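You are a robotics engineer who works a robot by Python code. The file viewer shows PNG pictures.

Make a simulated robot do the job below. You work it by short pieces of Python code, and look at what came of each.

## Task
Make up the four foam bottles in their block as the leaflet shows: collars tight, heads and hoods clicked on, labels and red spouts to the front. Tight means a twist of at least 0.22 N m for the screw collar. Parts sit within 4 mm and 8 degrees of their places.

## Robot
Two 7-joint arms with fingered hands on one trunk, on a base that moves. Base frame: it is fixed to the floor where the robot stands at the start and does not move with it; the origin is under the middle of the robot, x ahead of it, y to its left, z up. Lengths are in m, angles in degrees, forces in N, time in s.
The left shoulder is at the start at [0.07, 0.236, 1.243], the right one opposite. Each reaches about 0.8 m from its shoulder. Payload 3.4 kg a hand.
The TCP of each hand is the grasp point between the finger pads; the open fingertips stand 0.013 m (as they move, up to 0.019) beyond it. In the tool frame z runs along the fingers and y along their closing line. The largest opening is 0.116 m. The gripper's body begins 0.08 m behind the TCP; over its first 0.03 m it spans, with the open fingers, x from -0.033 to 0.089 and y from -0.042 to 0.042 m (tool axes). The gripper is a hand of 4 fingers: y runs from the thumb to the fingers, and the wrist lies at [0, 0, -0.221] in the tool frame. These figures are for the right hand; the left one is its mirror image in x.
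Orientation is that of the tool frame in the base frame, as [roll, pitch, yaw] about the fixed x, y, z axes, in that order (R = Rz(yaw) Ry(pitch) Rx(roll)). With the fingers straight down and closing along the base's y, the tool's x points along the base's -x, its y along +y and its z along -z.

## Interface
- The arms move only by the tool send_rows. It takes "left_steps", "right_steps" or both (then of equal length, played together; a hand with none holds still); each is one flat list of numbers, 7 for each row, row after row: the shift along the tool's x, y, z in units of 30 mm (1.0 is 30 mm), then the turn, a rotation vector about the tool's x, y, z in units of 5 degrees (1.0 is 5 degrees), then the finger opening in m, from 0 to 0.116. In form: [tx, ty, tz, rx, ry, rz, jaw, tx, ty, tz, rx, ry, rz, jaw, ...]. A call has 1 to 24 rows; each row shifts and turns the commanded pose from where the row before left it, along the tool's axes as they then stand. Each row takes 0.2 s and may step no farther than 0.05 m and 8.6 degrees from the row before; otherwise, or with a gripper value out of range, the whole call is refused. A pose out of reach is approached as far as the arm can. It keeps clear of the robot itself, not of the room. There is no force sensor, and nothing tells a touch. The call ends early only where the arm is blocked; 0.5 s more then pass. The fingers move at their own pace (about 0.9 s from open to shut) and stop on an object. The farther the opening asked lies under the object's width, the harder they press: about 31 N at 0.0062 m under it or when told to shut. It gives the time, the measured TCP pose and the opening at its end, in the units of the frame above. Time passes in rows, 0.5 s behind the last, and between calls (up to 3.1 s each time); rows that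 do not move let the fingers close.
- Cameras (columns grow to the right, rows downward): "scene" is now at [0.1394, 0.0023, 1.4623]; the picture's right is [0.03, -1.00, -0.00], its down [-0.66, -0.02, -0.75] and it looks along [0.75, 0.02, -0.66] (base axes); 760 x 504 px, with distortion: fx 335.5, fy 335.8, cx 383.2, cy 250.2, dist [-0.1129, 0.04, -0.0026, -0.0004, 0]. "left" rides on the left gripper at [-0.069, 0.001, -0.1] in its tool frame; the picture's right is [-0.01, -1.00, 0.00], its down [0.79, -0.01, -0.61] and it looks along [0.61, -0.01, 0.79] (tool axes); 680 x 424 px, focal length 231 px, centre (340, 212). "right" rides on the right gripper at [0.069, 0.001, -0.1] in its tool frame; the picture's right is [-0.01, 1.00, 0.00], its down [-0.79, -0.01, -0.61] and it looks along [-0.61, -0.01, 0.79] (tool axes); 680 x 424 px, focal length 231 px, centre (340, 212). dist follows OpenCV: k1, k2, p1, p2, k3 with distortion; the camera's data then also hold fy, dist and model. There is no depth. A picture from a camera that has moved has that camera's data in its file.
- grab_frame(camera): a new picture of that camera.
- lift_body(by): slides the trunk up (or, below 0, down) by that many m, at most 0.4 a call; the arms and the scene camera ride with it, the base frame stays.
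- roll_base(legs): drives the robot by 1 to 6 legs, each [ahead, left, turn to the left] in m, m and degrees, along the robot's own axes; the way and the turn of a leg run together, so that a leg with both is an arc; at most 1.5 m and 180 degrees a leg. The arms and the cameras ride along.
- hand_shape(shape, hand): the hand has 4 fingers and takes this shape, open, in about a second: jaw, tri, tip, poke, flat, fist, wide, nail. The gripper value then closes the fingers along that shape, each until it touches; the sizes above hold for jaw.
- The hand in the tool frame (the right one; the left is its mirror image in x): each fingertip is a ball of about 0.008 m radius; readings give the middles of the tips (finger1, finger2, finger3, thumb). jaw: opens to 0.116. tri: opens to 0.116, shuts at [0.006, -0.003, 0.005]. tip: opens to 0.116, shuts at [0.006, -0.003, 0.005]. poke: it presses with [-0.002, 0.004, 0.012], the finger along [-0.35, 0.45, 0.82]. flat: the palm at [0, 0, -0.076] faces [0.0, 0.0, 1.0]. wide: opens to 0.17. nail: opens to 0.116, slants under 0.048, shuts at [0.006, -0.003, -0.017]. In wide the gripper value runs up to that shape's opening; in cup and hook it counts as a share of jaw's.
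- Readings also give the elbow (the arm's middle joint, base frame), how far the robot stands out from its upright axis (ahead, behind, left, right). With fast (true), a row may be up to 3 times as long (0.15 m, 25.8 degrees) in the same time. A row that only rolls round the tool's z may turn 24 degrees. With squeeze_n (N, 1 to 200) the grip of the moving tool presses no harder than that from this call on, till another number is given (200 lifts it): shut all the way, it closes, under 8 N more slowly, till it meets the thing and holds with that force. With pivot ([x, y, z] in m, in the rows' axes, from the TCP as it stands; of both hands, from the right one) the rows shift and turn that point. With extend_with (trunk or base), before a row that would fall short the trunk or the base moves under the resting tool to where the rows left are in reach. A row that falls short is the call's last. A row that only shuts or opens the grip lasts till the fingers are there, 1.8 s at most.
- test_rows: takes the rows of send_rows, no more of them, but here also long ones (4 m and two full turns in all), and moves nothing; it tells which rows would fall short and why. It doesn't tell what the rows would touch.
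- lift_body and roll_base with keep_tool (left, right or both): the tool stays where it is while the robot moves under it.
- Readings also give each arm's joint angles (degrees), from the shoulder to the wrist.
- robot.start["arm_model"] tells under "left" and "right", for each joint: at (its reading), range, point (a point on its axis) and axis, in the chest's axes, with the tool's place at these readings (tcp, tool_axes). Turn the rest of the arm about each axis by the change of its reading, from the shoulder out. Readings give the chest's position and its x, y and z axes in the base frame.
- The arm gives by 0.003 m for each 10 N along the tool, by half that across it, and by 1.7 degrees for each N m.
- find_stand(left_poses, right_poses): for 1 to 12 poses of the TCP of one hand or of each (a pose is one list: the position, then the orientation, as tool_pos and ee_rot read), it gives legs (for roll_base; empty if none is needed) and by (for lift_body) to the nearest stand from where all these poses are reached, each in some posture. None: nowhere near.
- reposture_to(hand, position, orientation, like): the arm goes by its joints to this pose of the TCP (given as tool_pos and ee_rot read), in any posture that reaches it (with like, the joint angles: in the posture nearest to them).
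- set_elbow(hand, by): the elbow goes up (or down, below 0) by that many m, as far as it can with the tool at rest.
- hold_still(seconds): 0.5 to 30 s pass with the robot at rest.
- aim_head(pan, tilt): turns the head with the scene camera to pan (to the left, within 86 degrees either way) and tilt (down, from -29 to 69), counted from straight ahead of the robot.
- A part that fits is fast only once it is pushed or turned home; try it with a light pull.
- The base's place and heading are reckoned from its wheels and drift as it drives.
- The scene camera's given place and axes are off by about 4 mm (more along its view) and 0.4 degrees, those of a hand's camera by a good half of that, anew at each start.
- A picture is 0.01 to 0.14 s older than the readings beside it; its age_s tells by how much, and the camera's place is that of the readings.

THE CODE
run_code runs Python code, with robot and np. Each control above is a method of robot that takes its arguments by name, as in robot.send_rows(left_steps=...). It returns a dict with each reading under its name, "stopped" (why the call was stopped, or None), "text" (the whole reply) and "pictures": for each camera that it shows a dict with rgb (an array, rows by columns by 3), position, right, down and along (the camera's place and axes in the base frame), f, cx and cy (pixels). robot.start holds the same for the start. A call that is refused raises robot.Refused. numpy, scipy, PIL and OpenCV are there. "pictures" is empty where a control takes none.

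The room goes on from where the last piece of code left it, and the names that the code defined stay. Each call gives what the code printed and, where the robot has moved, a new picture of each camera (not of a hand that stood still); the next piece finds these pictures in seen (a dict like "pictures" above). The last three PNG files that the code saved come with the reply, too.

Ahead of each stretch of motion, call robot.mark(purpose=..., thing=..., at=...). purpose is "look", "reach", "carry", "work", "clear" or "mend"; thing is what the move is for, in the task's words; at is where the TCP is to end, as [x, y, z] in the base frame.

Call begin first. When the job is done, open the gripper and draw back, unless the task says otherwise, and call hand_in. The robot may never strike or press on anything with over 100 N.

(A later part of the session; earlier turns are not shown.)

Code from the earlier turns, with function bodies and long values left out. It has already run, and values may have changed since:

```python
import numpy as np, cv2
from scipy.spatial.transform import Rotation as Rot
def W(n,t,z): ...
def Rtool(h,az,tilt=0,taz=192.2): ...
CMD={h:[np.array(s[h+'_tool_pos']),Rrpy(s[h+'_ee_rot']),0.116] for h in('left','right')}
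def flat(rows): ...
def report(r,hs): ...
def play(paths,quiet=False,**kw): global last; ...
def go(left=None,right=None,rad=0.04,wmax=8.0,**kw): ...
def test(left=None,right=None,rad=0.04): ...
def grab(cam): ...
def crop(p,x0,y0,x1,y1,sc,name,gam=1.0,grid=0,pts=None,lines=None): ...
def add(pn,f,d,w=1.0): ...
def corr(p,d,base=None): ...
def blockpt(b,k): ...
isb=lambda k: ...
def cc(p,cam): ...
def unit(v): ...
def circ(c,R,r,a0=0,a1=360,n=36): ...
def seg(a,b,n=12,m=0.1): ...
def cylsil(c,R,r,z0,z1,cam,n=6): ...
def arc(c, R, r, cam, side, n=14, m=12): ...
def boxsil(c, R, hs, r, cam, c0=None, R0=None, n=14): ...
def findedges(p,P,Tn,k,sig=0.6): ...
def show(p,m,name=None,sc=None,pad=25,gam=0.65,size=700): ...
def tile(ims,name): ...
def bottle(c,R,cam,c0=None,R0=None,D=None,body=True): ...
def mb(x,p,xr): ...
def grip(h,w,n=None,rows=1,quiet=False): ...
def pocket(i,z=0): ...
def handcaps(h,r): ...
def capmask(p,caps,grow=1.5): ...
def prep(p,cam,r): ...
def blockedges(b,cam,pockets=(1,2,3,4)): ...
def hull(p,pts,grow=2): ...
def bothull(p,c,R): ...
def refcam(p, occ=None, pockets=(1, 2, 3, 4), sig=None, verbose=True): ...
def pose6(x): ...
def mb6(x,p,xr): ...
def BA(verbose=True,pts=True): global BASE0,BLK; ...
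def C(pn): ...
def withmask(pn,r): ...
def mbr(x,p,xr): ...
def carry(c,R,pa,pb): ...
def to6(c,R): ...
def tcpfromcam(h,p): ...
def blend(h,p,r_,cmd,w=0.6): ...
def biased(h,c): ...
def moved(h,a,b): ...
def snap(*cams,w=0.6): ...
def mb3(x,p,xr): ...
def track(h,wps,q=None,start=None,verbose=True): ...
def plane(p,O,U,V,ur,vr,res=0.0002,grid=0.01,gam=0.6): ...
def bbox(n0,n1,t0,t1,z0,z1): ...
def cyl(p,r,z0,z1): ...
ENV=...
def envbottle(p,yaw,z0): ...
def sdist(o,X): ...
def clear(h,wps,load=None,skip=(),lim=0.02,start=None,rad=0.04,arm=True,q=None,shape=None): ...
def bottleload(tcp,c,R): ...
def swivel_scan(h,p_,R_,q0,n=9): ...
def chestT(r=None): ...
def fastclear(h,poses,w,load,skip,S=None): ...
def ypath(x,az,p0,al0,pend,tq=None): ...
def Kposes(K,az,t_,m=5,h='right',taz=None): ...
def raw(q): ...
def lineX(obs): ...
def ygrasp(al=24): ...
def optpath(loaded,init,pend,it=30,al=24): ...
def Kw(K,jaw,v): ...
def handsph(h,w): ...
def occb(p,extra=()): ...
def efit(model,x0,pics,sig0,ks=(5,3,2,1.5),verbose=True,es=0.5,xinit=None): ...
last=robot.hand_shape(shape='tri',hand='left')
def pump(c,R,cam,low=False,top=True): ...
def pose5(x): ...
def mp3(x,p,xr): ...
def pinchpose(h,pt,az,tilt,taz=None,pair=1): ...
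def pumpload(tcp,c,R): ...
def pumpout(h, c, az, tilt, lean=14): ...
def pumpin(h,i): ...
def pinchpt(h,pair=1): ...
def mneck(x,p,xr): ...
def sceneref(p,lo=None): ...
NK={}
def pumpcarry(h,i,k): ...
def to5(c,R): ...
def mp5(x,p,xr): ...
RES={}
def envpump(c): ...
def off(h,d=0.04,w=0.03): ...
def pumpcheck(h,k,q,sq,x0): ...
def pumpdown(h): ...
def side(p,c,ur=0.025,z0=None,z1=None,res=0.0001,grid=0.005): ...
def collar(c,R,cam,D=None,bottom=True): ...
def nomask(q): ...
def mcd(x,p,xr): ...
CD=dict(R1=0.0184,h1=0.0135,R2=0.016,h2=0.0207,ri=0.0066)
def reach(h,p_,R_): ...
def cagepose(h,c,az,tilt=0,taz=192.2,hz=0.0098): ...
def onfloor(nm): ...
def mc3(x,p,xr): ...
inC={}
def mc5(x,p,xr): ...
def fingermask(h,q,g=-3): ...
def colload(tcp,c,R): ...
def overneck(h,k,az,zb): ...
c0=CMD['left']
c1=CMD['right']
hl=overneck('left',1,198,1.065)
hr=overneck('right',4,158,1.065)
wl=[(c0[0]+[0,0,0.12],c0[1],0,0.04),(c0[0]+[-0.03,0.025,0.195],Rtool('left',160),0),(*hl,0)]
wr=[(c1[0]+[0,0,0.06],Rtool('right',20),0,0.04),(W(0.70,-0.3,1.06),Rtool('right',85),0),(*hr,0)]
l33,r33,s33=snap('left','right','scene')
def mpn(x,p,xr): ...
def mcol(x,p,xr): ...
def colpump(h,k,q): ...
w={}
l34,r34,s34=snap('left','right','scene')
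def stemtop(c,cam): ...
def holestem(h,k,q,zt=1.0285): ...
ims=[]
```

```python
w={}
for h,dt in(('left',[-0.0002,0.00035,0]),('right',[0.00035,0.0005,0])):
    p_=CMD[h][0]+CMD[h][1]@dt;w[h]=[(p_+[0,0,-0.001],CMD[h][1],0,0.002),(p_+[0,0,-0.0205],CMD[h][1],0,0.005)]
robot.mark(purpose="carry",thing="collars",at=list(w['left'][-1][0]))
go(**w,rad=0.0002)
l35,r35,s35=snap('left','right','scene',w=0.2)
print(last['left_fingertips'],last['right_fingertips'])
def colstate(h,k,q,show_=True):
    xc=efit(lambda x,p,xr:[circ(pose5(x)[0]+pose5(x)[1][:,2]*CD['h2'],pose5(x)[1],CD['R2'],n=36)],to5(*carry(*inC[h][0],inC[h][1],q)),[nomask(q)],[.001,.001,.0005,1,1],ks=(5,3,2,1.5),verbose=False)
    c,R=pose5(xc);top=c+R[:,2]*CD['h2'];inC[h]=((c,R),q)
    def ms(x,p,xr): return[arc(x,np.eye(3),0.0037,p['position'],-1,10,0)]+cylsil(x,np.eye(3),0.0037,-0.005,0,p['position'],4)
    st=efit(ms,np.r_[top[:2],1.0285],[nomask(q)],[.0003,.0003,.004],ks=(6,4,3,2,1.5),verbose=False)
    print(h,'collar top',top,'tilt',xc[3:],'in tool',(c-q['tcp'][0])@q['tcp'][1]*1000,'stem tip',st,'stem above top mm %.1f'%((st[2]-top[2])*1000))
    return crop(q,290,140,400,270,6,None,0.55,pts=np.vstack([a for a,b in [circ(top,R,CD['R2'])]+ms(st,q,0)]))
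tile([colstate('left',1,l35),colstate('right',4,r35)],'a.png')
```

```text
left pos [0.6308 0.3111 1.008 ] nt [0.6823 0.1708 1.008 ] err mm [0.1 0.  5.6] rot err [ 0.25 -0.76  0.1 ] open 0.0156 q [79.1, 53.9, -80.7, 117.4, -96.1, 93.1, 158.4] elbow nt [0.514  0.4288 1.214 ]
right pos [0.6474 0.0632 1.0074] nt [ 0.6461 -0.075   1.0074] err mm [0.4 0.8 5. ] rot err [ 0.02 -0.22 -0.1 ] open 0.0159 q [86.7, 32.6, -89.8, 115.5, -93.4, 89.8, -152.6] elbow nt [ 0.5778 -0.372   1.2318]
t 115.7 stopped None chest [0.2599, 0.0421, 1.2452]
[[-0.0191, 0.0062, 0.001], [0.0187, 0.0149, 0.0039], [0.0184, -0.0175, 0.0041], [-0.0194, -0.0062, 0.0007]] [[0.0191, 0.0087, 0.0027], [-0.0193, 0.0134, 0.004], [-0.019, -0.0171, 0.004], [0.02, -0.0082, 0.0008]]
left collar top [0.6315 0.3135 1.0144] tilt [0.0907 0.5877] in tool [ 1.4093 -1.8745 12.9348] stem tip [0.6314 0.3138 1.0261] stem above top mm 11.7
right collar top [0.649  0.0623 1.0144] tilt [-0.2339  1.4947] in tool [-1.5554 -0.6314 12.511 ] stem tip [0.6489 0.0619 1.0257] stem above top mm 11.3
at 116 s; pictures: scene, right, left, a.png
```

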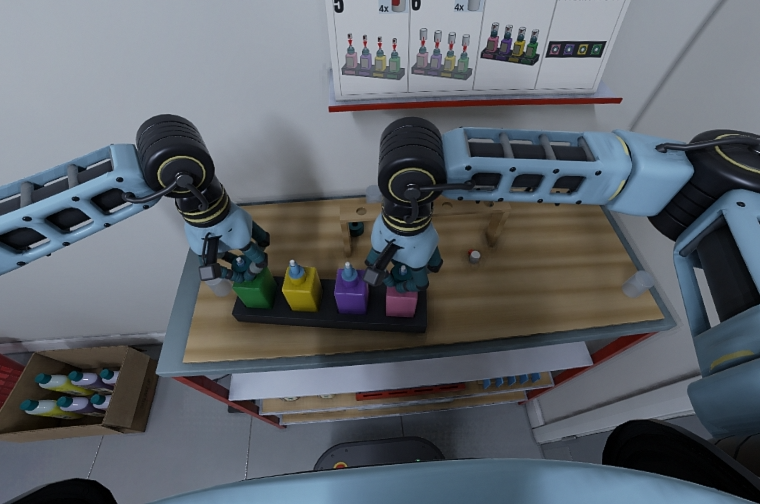

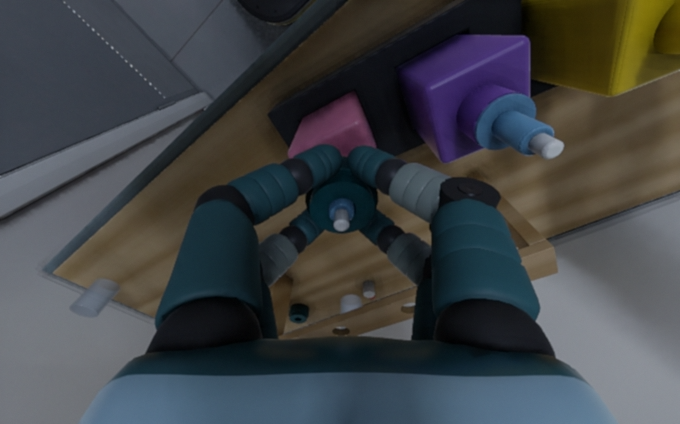

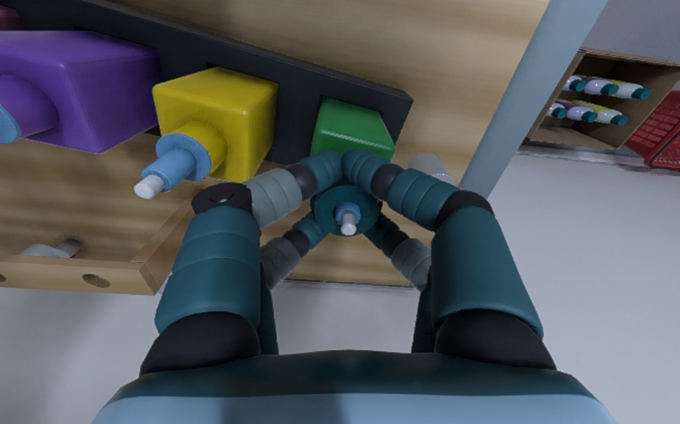

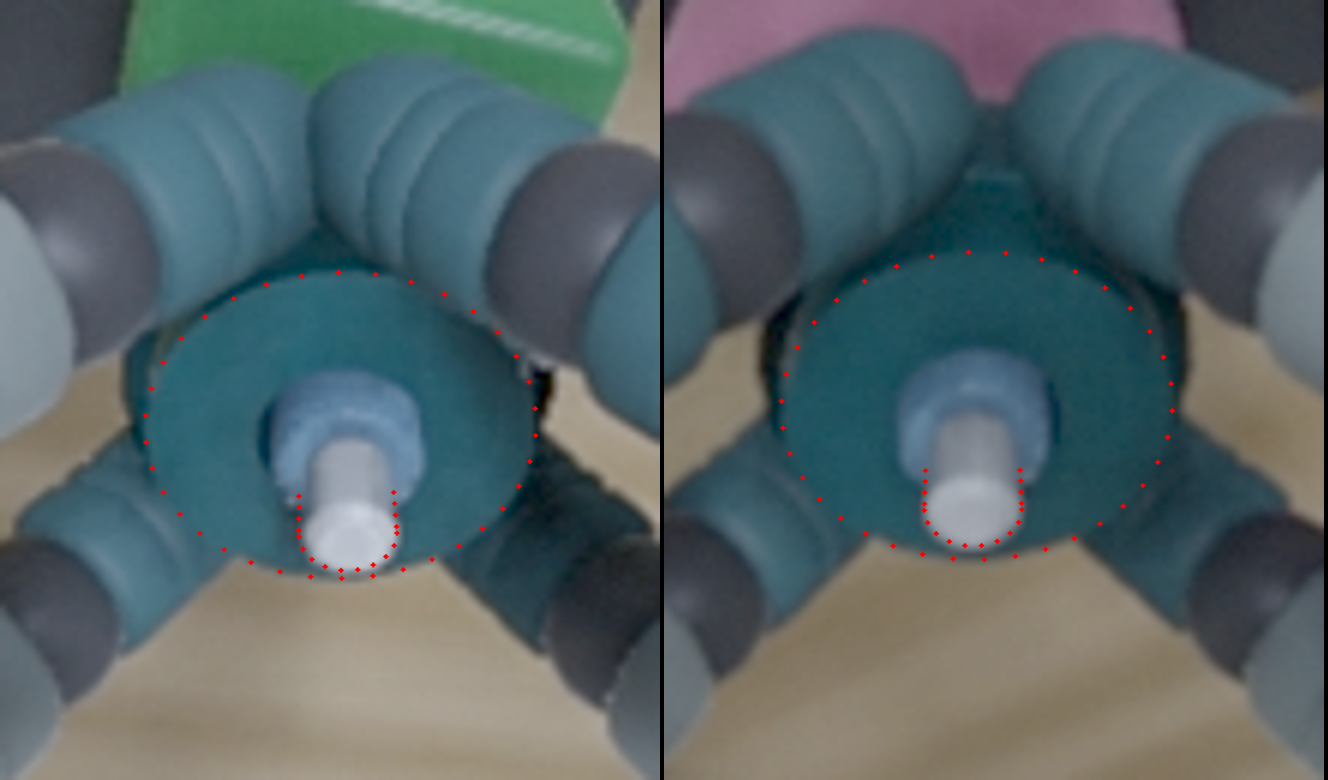

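```python
P_={}
for h in('left','right'):
    (c,R),q=inC[h];o=(c-q['tcp'][0])@q['tcp'][1]
    P_[h]=[[CMD[h][0]+[0,0,0.0035],CMD[h][1],0.0],[CMD[h][0]+CMD[h][1]@[o[0],o[1],0]+[0,0,0.0035],CMD[h][1],0.0145]]
    P_[h]+=[P_[h][-1]]*2
robot.mark(purpose="work",thing="collars",at=list(P_['left'][-1][0]))
play(P_,squeeze_n=200)
print(last['left_fingertips'],last['right_fingertips'])
l36,r36=snap('left','right',w=0.2)
tile([colstate('left',1,l36),colstate('right',4,r36)],'a.png')
```

```text
left pos [0.6299 0.3138 1.0063] nt [0.682  0.1736 1.0063] err mm [-1.5  0.5  0.4] rot err [-0.06 -0.13 -0.1 ] open 0.0171 q [78.9, 54.2, -80.7, 117.2, -95.8, 93.1, 158.0] elbow nt [0.5137 0.4242 1.2132]
right pos [0.6467 0.0622 1.0082] nt [ 0.6452 -0.0759  1.0082] err mm [-1.5  1.   2.3] rot err [-0.09  0.04 -0.1 ] open 0.0159 q [86.9, 32.8, -89.5, 115.8, -92.9, 90.1, -152.7] elbow nt [ 0.5803 -0.3737  1.2325]
t 117.1 stopped None chest [0.263, 0.0431, 1.2437]
[[-0.0193, 0.0067, 0.0012], [0.0187, 0.0149, 0.0039], [0.0199, -0.0192, 0.0054], [-0.0191, -0.0077, 0.0011]] [[0.0191, 0.0087, 0.0027], [-0.0193, 0.0134, 0.004], [-0.0195, -0.0186, 0.0041], [0.0212, -0.0093, 0.0015]]
left collar top [0.6316 0.3176 1.0135] tilt [-2.1402  1.9742] in tool [ 1.3283 -2.7856 13.4842] stem tip [0.6318 0.3173 1.0276] stem above top mm 14.1
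right collar top [0.6488 0.0599 1.0164] tilt [0.2608 1.6953] in tool [-1.3676 -1.6313 12.4281] stem tip [0.6488 0.0597 1.0272] stem above top mm 10.9
at 117 s; pictures: scene, a.png
```

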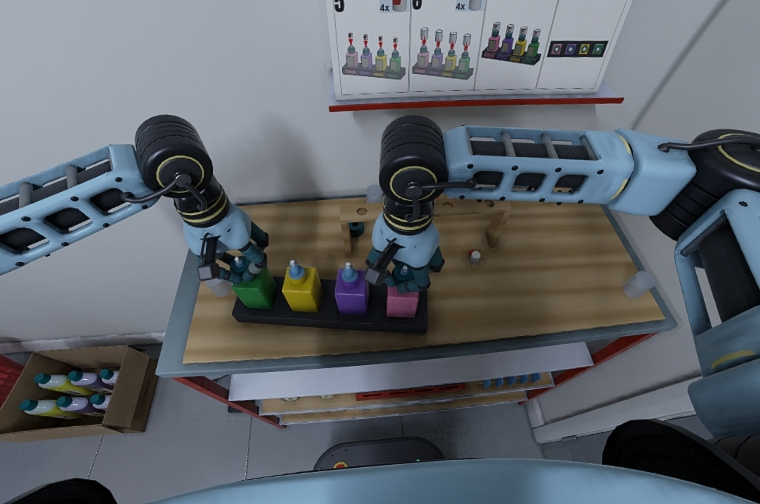

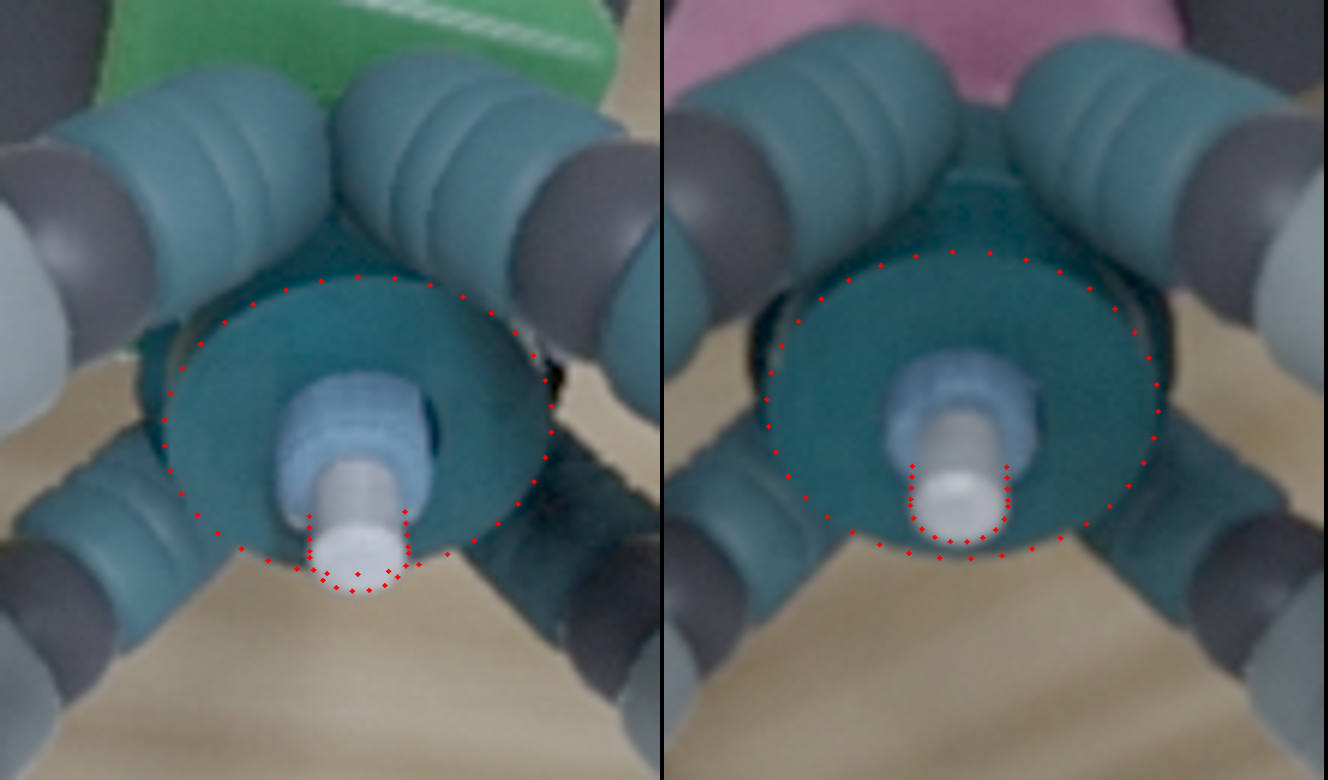

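```python
robot.mark(purpose="work",thing="collars",at=list(CMD['left'][0]))
P_={h:[[CMD[h][0],CMD[h][1],0.034]]*3 for h in('left','right')}
play(P_)
print(last['left_fingertips'],last['right_fingertips'])
l37,r37,s37=snap('left','right','scene')
def colfit(h,q,x0):
    x=efit(lambda x,p,xr:[circ(x+[0,0,CD['h2']],np.eye(3),CD['R2'],n=36),arc(x,np.eye(3),CD['R1'],p['position'],1,9,55)],x0,[nomask(q)],[.003,.003,.004],ks=(9,6,4,3,2,1.5),verbose=False);return x
ims=[]
for h,k,q in(('left',1,l37),('right',4,r37)):
    inC[h]=((colfit(h,q,np.r_[NK[k][:2],0.991]),np.eye(3)),q);ims.append(colstate(h,k,q))
tile(ims,'a.png')
```

```text
left pos [0.6304 0.3135 1.0063] nt [0.6824 0.1732 1.0063] err mm [-1.   0.2  0.4] rot err [ 0.03 -0.1  -0.1 ] open 0.0343 q [79.0, 54.3, -80.7, 117.3, -95.8, 93.1, 158.0] elbow nt [0.5132 0.4262 1.2167]
right pos [0.647  0.0624 1.0057] nt [ 0.6456 -0.0757  1.0057] err mm [-1.2  1.2 -0.2] rot err [-0.15  0.17 -0.1 ] open 0.035 q [86.7, 33.0, -89.7, 115.8, -93.1, 89.9, -152.7] elbow nt [ 0.5787 -0.3723  1.2312]
t 118.4 stopped None chest [0.2637, 0.043, 1.2449]
[[-0.019, 0.0267, 0.0035], [0.0195, 0.0257, 0.0052], [0.0192, -0.0253, 0.005], [-0.0189, -0.0252, 0.0046]] [[0.0196, 0.0259, 0.0043], [-0.0193, 0.0255, 0.0046], [-0.0193, -0.0255, 0.0042], [0.0189, -0.0248, 0.0034]]
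left collar top [0.6319 0.3143 1.0116] tilt [-0.36    1.5534] in tool [ 0.4531 -0.5889 15.2637] stem tip [0.6322 0.3138 1.0286] stem above top mm 17.0
right collar top [0.6494 0.0605 1.0099] tilt [-0.1307  0.2417] in tool [-1.7096 -0.4055 17.0392] stem tip [0.6496 0.0608 1.0274] stem above top mm 17.5
at 118 s; pictures: scene, right, left, a.png
```

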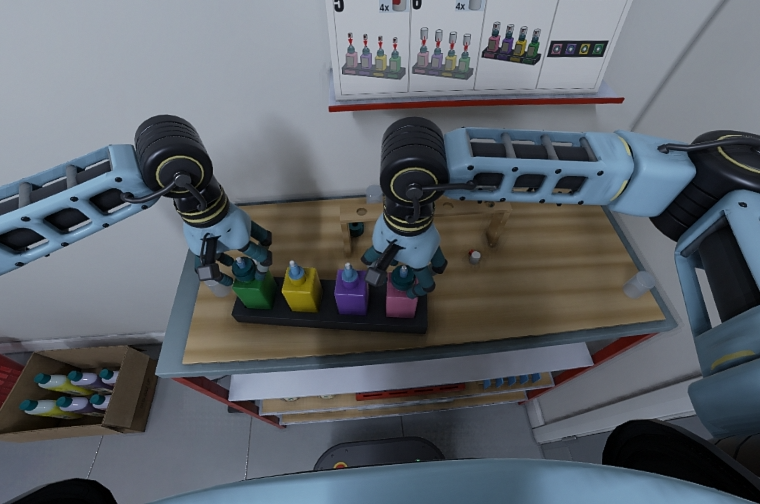

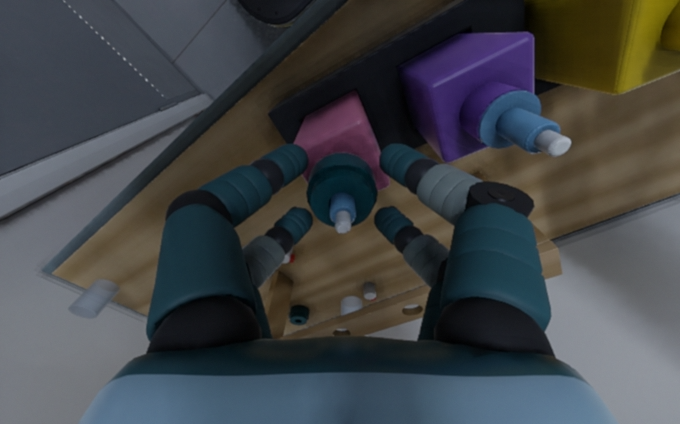

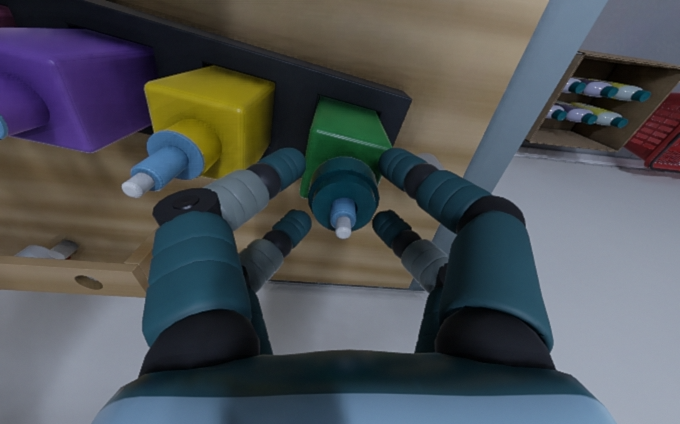

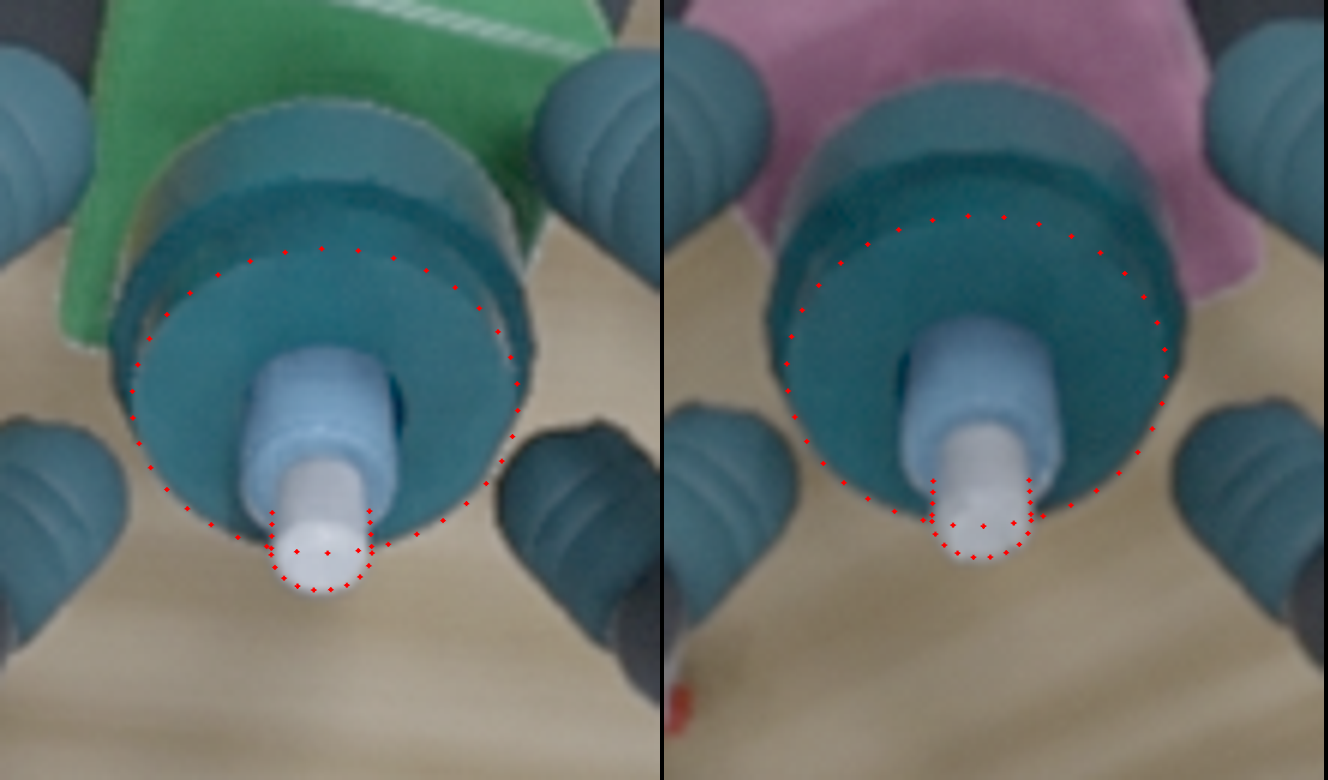

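```python
def cagegrip(hs,w=0.0145,hz=0.0115,**kw):
    P_={}
    for h in hs:
        (c,R),q=inC[h];top=c+R[:,2]*CD['h2'];o=(top-q['tcp'][0])
        p_=CMD[h][0]+o+[0,0,hz-CD['h2']];P_[h]=[[p_,CMD[h][1],CMD[h][2]],[p_,CMD[h][1],w],[p_,CMD[h][1],w]]
    play(P_,**kw)
    for h in hs: print(h,last[h+'_fingertips'])
robot.mark(purpose="work",thing="collars",at=list(CMD['left'][0]))
cagegrip(['left','right'],squeeze_n=200)
l38,r38=snap('left','right',w=0.3)
def colstate(h,k,q,still=False):
    c0_=inC[h][0] if still else carry(*inC[h][0],inC[h][1],q)
    xc=efit(lambda x,p,xr:[circ(x,np.eye(3),CD['R2'],n=36)],c0_[0]+c0_[1][:,2]*CD['h2'],[nomask(q)],[.002,.002,.002],ks=(6,4,3,2,1.5),verbose=False)
    top=xc;c=top-[0,0,CD['h2']];inC[h]=((c,np.eye(3)),q)
    def ms(x,p,xr): return[arc(x,np.eye(3),0.0037,p['position'],-1,10,0)]+cylsil(x,np.eye(3),0.0037,-0.005,0,p['position'],4)
    st=efit(ms,np.r_[top[:2],1.028],[nomask(q)],[.0002,.0002,.004],ks=(6,4,3,2,1.5),verbose=False)
    print(h,'collar top',top,'in tool',np.round((c-q['tcp'][0])@q['tcp'][1]*1000,1),'stem tip z %.4f'%st[2],'stem above top mm %.1f'%((st[2]-top[2])*1000))
    return crop(q,280,130,410,280,5,None,0.55,pts=np.vstack([a for a,b in [circ(top,np.eye(3),CD['R2'])]+ms(st,q,0)]))
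tile([colstate('left',1,l38,True),colstate('right',4,r38,True)],'a.png')
```

```text
left pos [0.6327 0.3146 1.0018] nt [0.6849 0.1738 1.0018] err mm [ 0.5  0.5 -0.3] rot err [-0.06 -0.13 -0.1 ] open 0.0203 q [78.5, 54.4, -80.9, 117.0, -96.4, 92.6, 157.6] elbow nt [0.5116 0.43   1.2145]
right pos [0.6501 0.0602 0.9994] nt [ 0.6481 -0.0785  0.9994] err mm [ 0.4  0.  -1. ] rot err [-0.19  0.08 -0.1 ] open 0.0186 q [86.1, 33.1, -90.2, 115.7, -93.9, 89.3, -153.1] elbow nt [ 0.5773 -0.3746  1.2267]
t 120.2 stopped None chest [0.2639, 0.043, 1.2449]
left [[-0.0194, 0.0125, 0.0036], [0.0189, 0.0114, 0.0027], [0.0197, -0.0138, 0.0032], [-0.0203, -0.0128, 0.0021]]
right [[0.0191, 0.0136, 0.0029], [-0.019, 0.0117, 0.0037], [-0.02, -0.0134, 0.0031], [0.02, -0.0138, 0.0031]]
left collar top [0.6317 0.3153 1.012 ] in tool [-0.1 -0.9 10.4] stem tip z 1.0292 stem above top mm 17.2
right collar top [0.6496 0.0603 1.0108] in tool [ 0.  -0.3 10. ] stem tip z 1.0282 stem above top mm 17.3
at 120 s; pictures: scene, right, left, a.png
```

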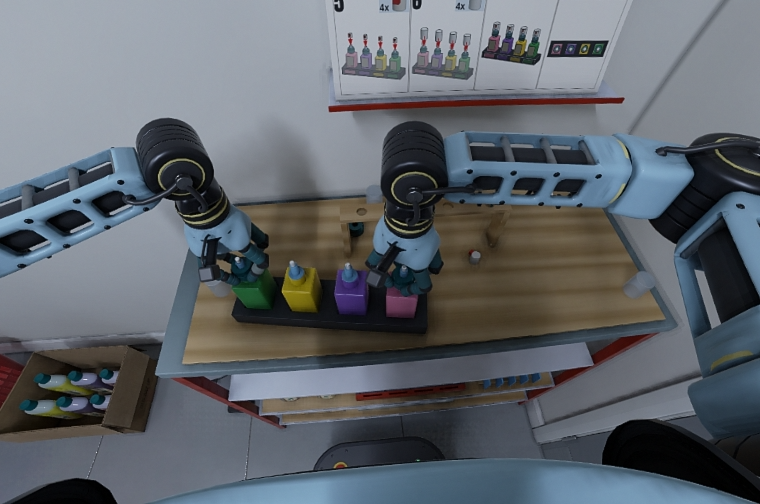

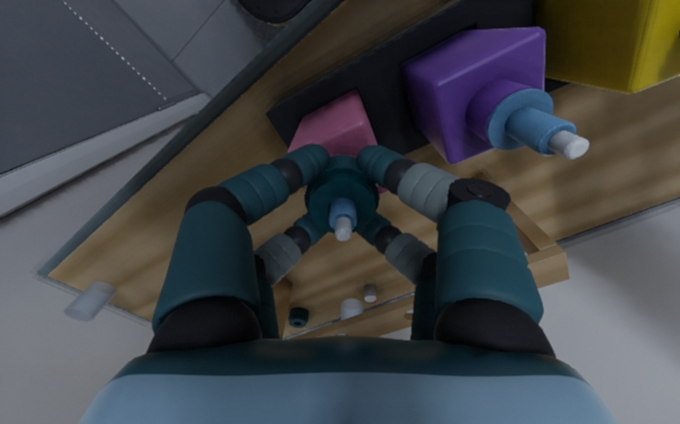

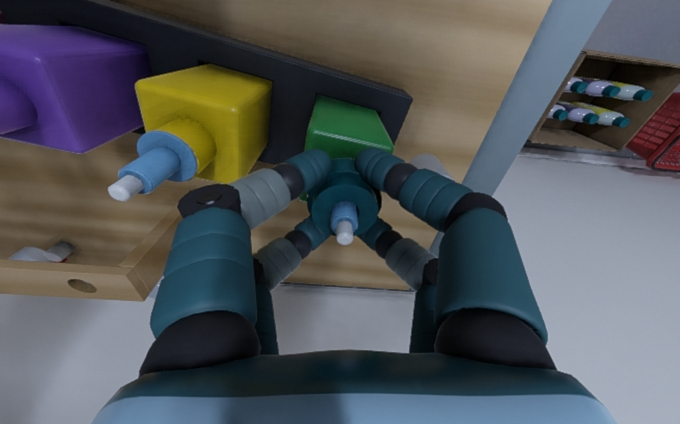

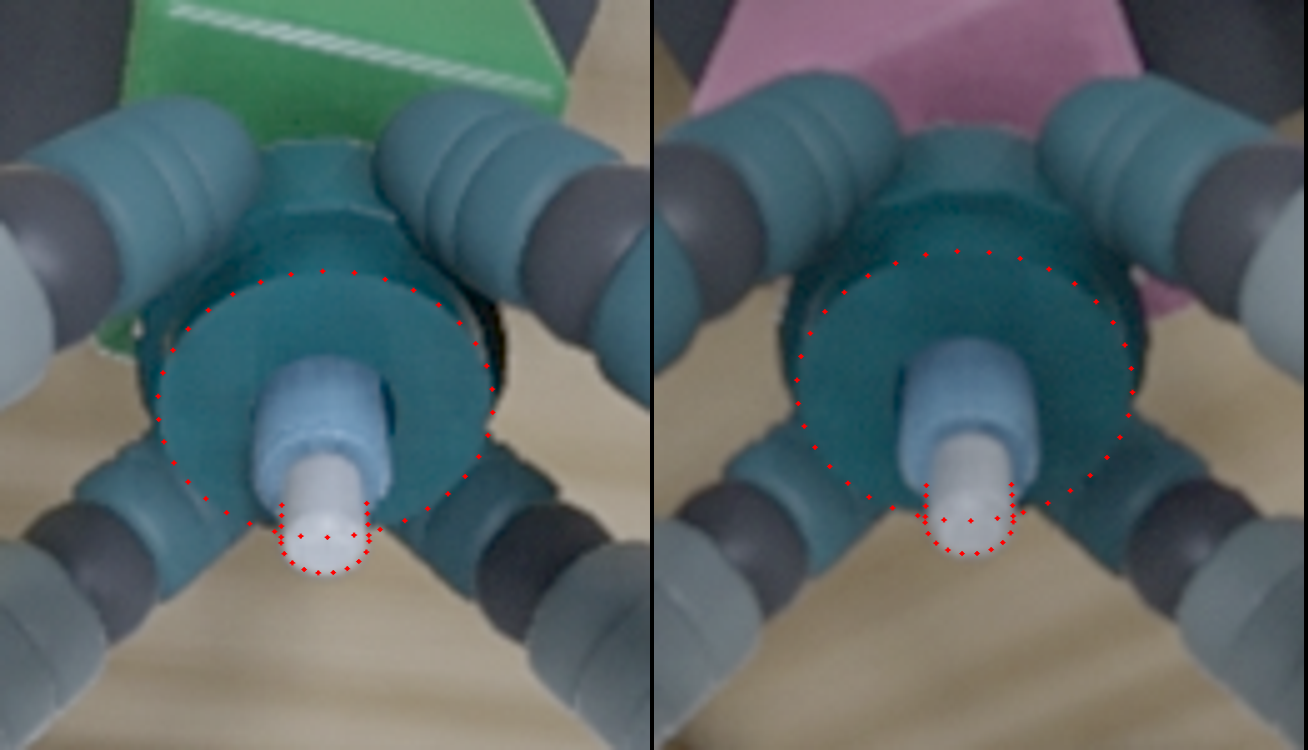

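```python
import inspect
ql,qr,qs=snap('left','right','scene')
tile([colstate('left',1,ql,True),colstate('right',4,qr,True)],'a.png')
crop(qs,150,60,610,380,3,'b.png',0.8)
tile([ql['rgb'],qr['rgb']],'c.png')
S_pre=qs
```

```text
left collar top [0.6318 0.3151 1.0122] in tool [-0.1 -0.9 10.4] stem tip z 1.0294 stem above top mm 17.2
right collar top [0.6496 0.0601 1.0109] in tool [ 0.  -0.4 10. ] stem tip z 1.0283 stem above top mm 17.4
at 120 s; pictures: a.png, b.png, c.png
```

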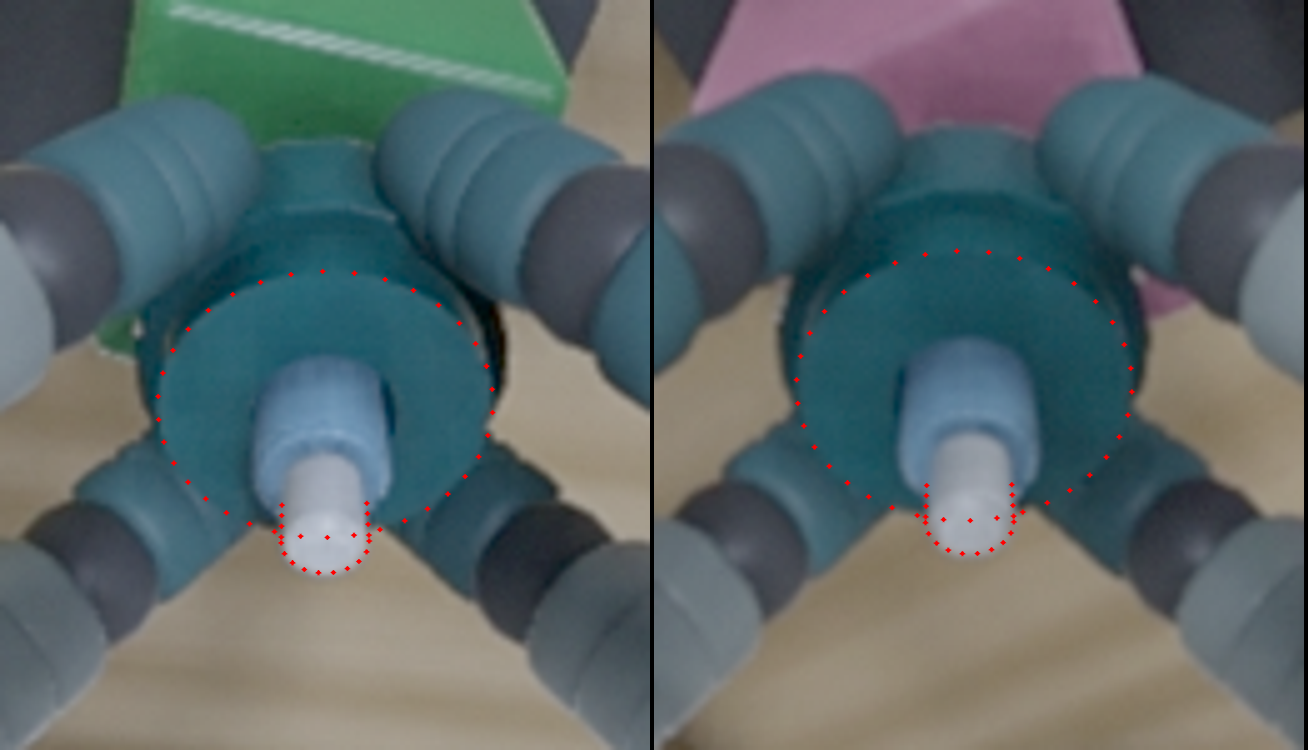

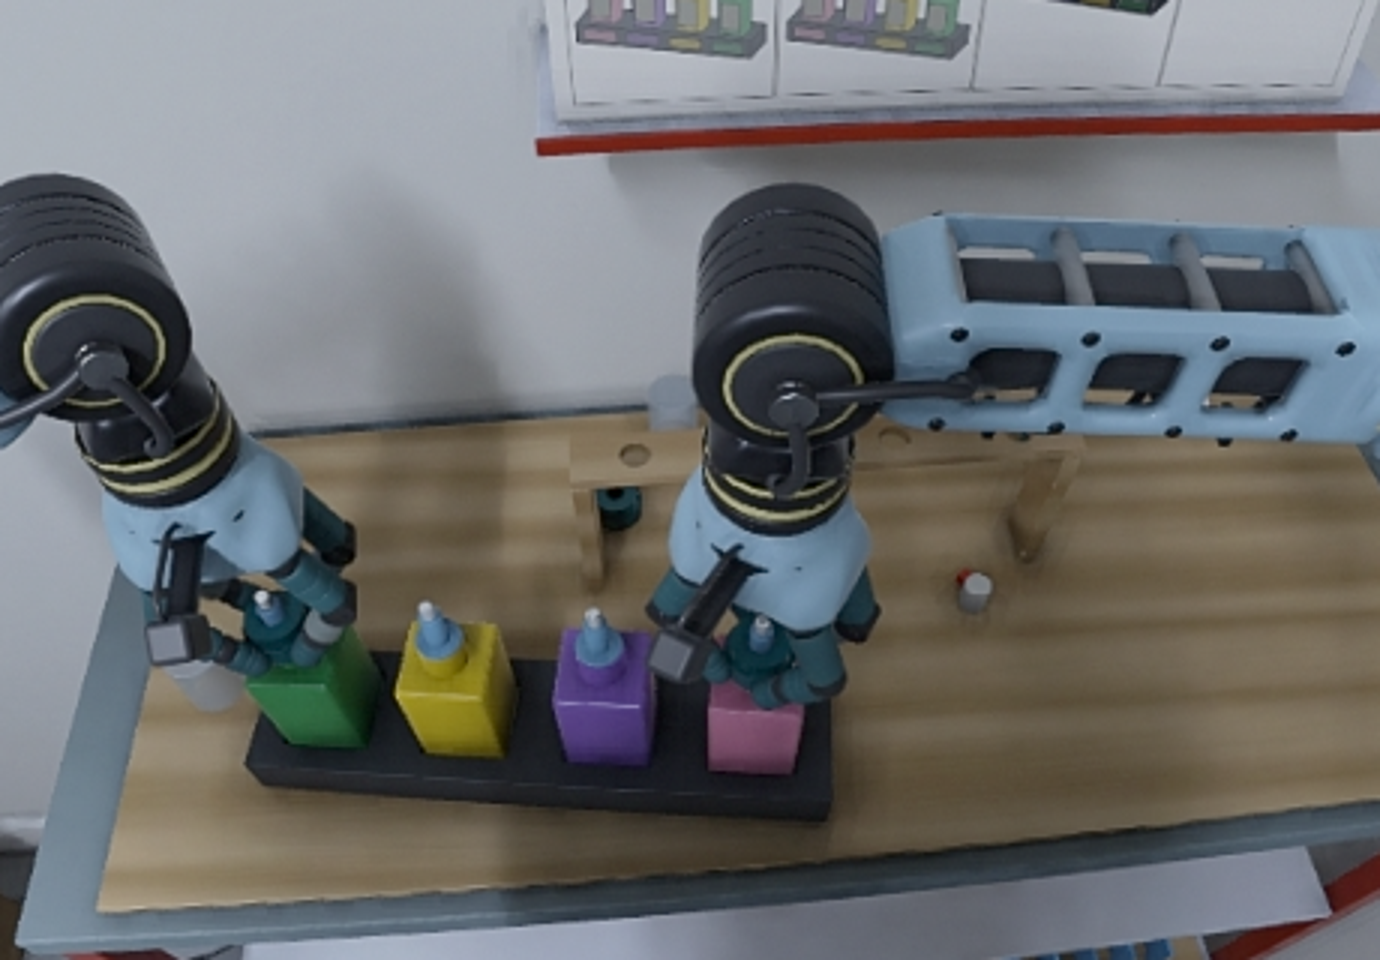

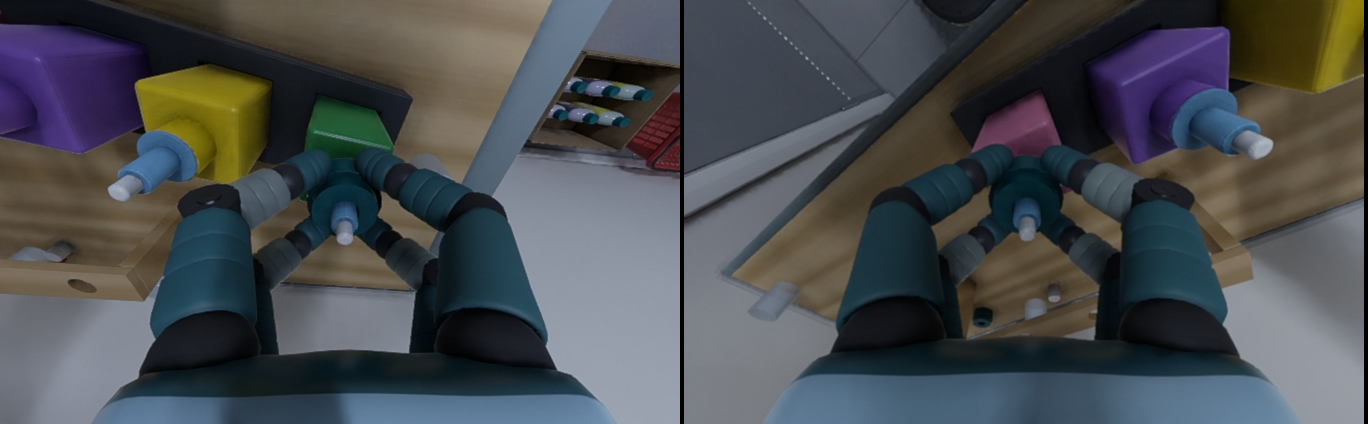

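```python
def rollpath(h,steps,dzs=None,start=None):
    p_,R_,j=start or CMD[h];out=[]
    for i,a in enumerate(steps):
        R_=R_@Rot.from_euler('z',a,degrees=True).as_matrix()
        if dzs is not None: p_=p_+[0,0,-dzs[i]]
        out.append([p_,R_,j])
    return out
for h,k in(('left',1),('right',4)):
    pp=rollpath(h,[30]*11)
    clear(h,[tuple(x) for x in pp],skip=('P%d'%k,),lim=0.015,rad=0.001)
TURN={'left':0,'right':0}
st=[8,14,15,15,15,15,15,15,8];dz=[0.0008,0,0,0,0,0,0,0,0.0004]
robot.mark(purpose='work',thing='screw collars on the green and pink bottles',at=[float(x) for x in CMD['right'][0]])
r=play({h:rollpath(h,st,dz) for h in('left','right')})
for h in TURN: TURN[h]+=sum(st);print(h,last[h+'_fingertips'])
ql,qr,qs=snap('left','right','scene')
tile([colstate('left',1,ql),colstate('right',4,qr)],'a.png')
crop(qs,150,60,610,380,3,'b.png',0.8)
```

```text
left clear: green/tip 3@36, green/finger 12@2
   ik err 0.0038 q end [  95.   53. -100.  117.  -90.   84. -171.] q4 min 116 q6 max 93 |q7| max 171
right clear: pink/tip 3@21, pink/finger 10@10
   ik err 0.0001 q end [  58.   27.  -62.  115. -112.  112.  171.] q4 min 115 q6 max 112 |q7| max 171
left pos [0.6321 0.314  1.0009] nt [0.6842 0.1733 1.0009] err mm [-0.1 -0.1 -0. ] rot err [-0.2   0.04  0.2 ] open 0.0194 q [79.3, 54.4, -82.2, 116.9, -96.0, 91.7, 37.8] elbow nt [0.513  0.4284 1.2174]
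right pos [0.6508 0.061  0.9988] nt [ 0.649  -0.0779  0.9988] err mm [ 1.1  0.8 -0.4] rot err [-0.12  0.16  0.  ] open 0.0176 q [84.6, 33.0, -89.1, 115.4, -94.8, 90.3, -33.3] elbow nt [ 0.5783 -0.3731  1.222 ]
t 122.6 stopped None chest [0.2624, 0.0426, 1.2452]
left [[-0.0194, 0.0125, 0.0036], [0.0189, 0.0114, 0.0027], [0.0197, -0.0138, 0.0032], [-0.0203, -0.0128, 0.0021]]
right [[0.019, 0.0139, 0.0045], [-0.019, 0.0126, 0.0027], [-0.0182, -0.0153, 0.0035], [0.0187, -0.0153, 0.0043]]
left collar top [0.6328 0.3142 1.0116] in tool [-0.4 -0.7 10.1] stem tip z 1.0294 stem above top mm 17.8
right collar top [0.6499 0.0617 1.0103] in tool [ 0.7 -0.8  9.5] stem tip z 1.0269 stem above top mm 16.6
at 123 s; pictures: scene, right, left, a.png, b.png
```

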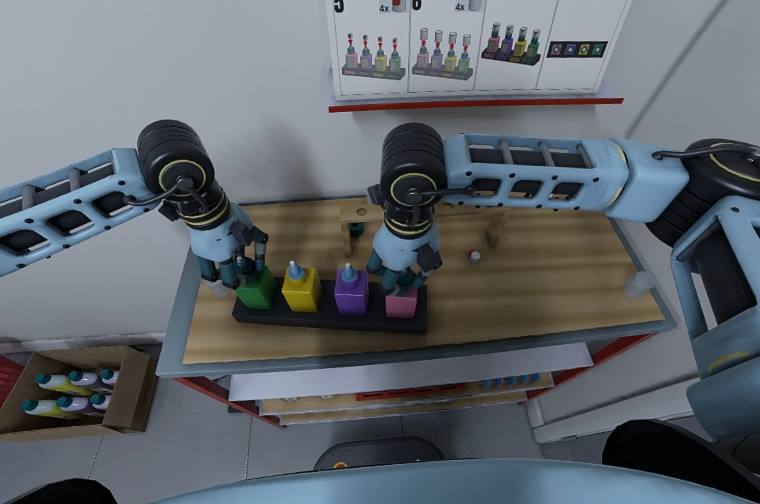

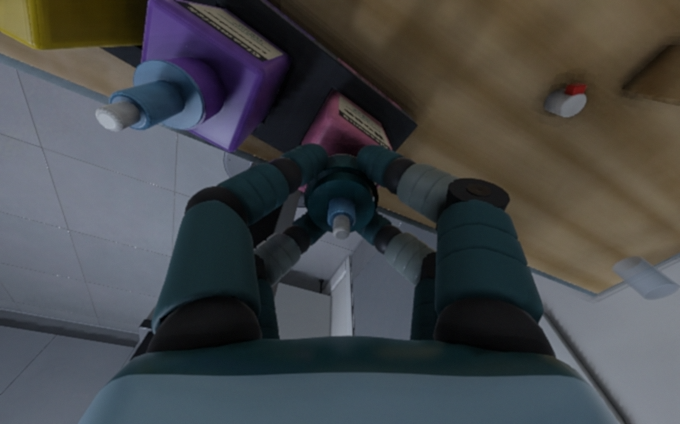

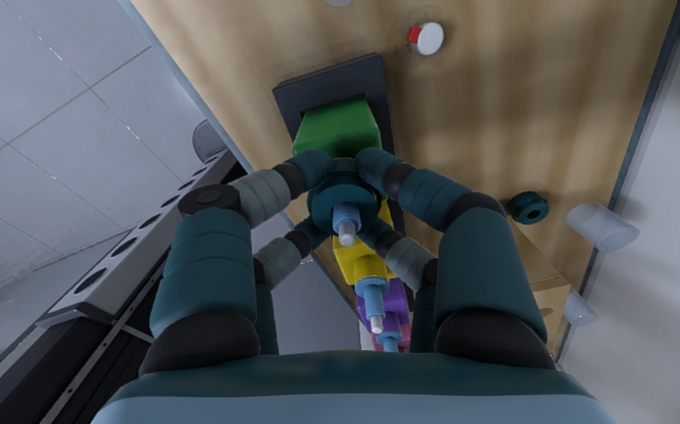

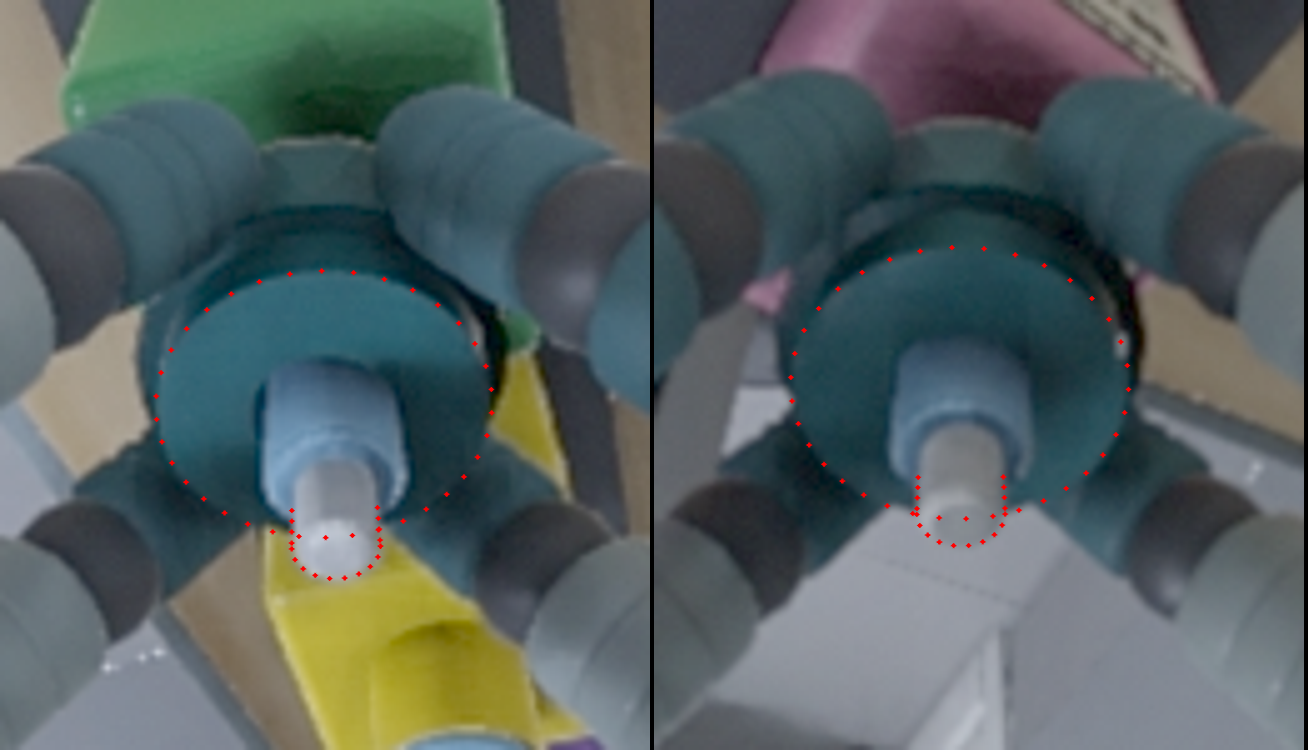

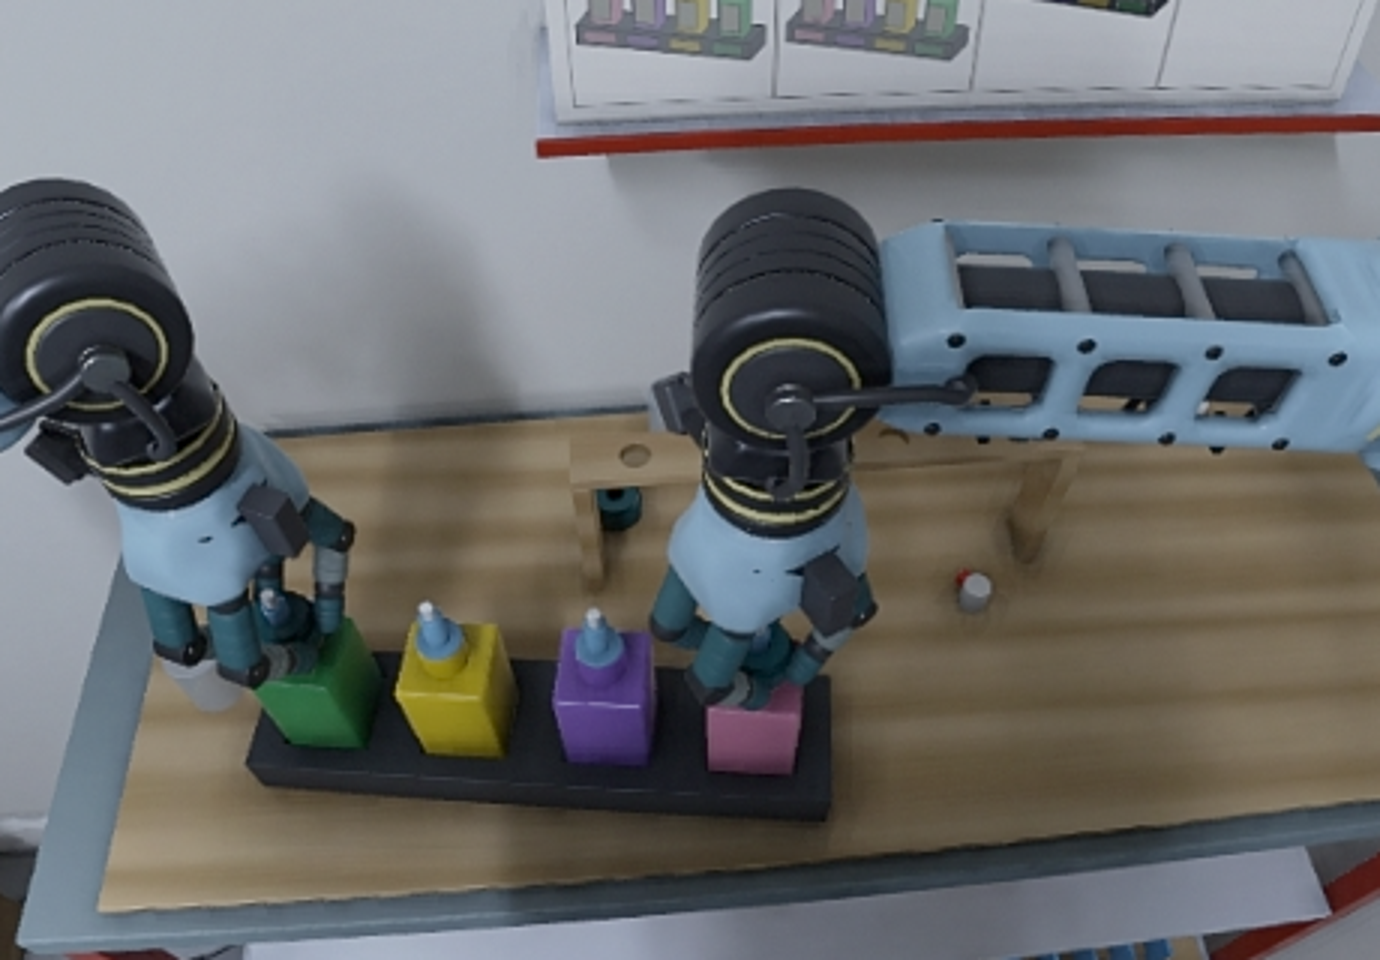

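```python
HIST={'left':[(0,None),(120,ql)],'right':[(0,None),(120,qr)]}
st=[8,14,15,15,15,15,14,8];dz=[0.0005,0,0,0,0,0,0,0.0004]
r=play({h:rollpath(h,st,dz) for h in('left','right')})
for h in TURN: TURN[h]+=sum(st);print(h,TURN[h],last[h+'_fingertips'])
ql,qr,qs=snap('left','right','scene')
HIST['left'].append((TURN['left'],ql));HIST['right'].append((TURN['right'],qr))
tile([colstate('left',1,ql),colstate('right',4,qr)],'a.png')
crop(qs,150,60,610,380,3,'b.png',0.8)
```

```text
left pos [0.6311 0.3152 1.0003] nt [0.6835 0.1747 1.0003] err mm [-1.1  1.1  0.3] rot err [ 0.13  0.27 -0.1 ] open 0.019 q [81.1, 54.1, -84.2, 116.5, -95.3, 91.2, -66.2] elbow nt [0.5146 0.4258 1.2212]
right pos [0.649  0.0604 0.9986] nt [ 0.6471 -0.0781  0.9986] err mm [-0.7  0.2  0.3] rot err [-0.08  0.18 -0.1 ] open 0.0168 q [81.0, 33.1, -85.6, 115.8, -96.9, 92.8, 70.7] elbow nt [ 0.5757 -0.3751  1.2093]
t 124.8 stopped None chest [0.2624, 0.0428, 1.2447]
left 224 [[-0.0194, 0.0125, 0.0036], [0.0189, 0.0114, 0.0027], [0.0197, -0.0138, 0.0032], [-0.0203, -0.0128, 0.0021]]
right 224 [[0.019, 0.0139, 0.0045], [-0.0188, 0.0132, 0.0048], [-0.0193, -0.0143, 0.0044], [0.0187, -0.0153, 0.0043]]
left collar top [0.632  0.3134 1.0107] in tool [-0.6 -0.7 10. ] stem tip z 1.0283 stem above top mm 17.6
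right collar top [0.6504 0.0603 1.0096] in tool [ 0.5 -0.7  9.7] stem tip z 1.0280 stem above top mm 18.4
at 125 s; pictures: scene, right, left, a.png, b.png
```

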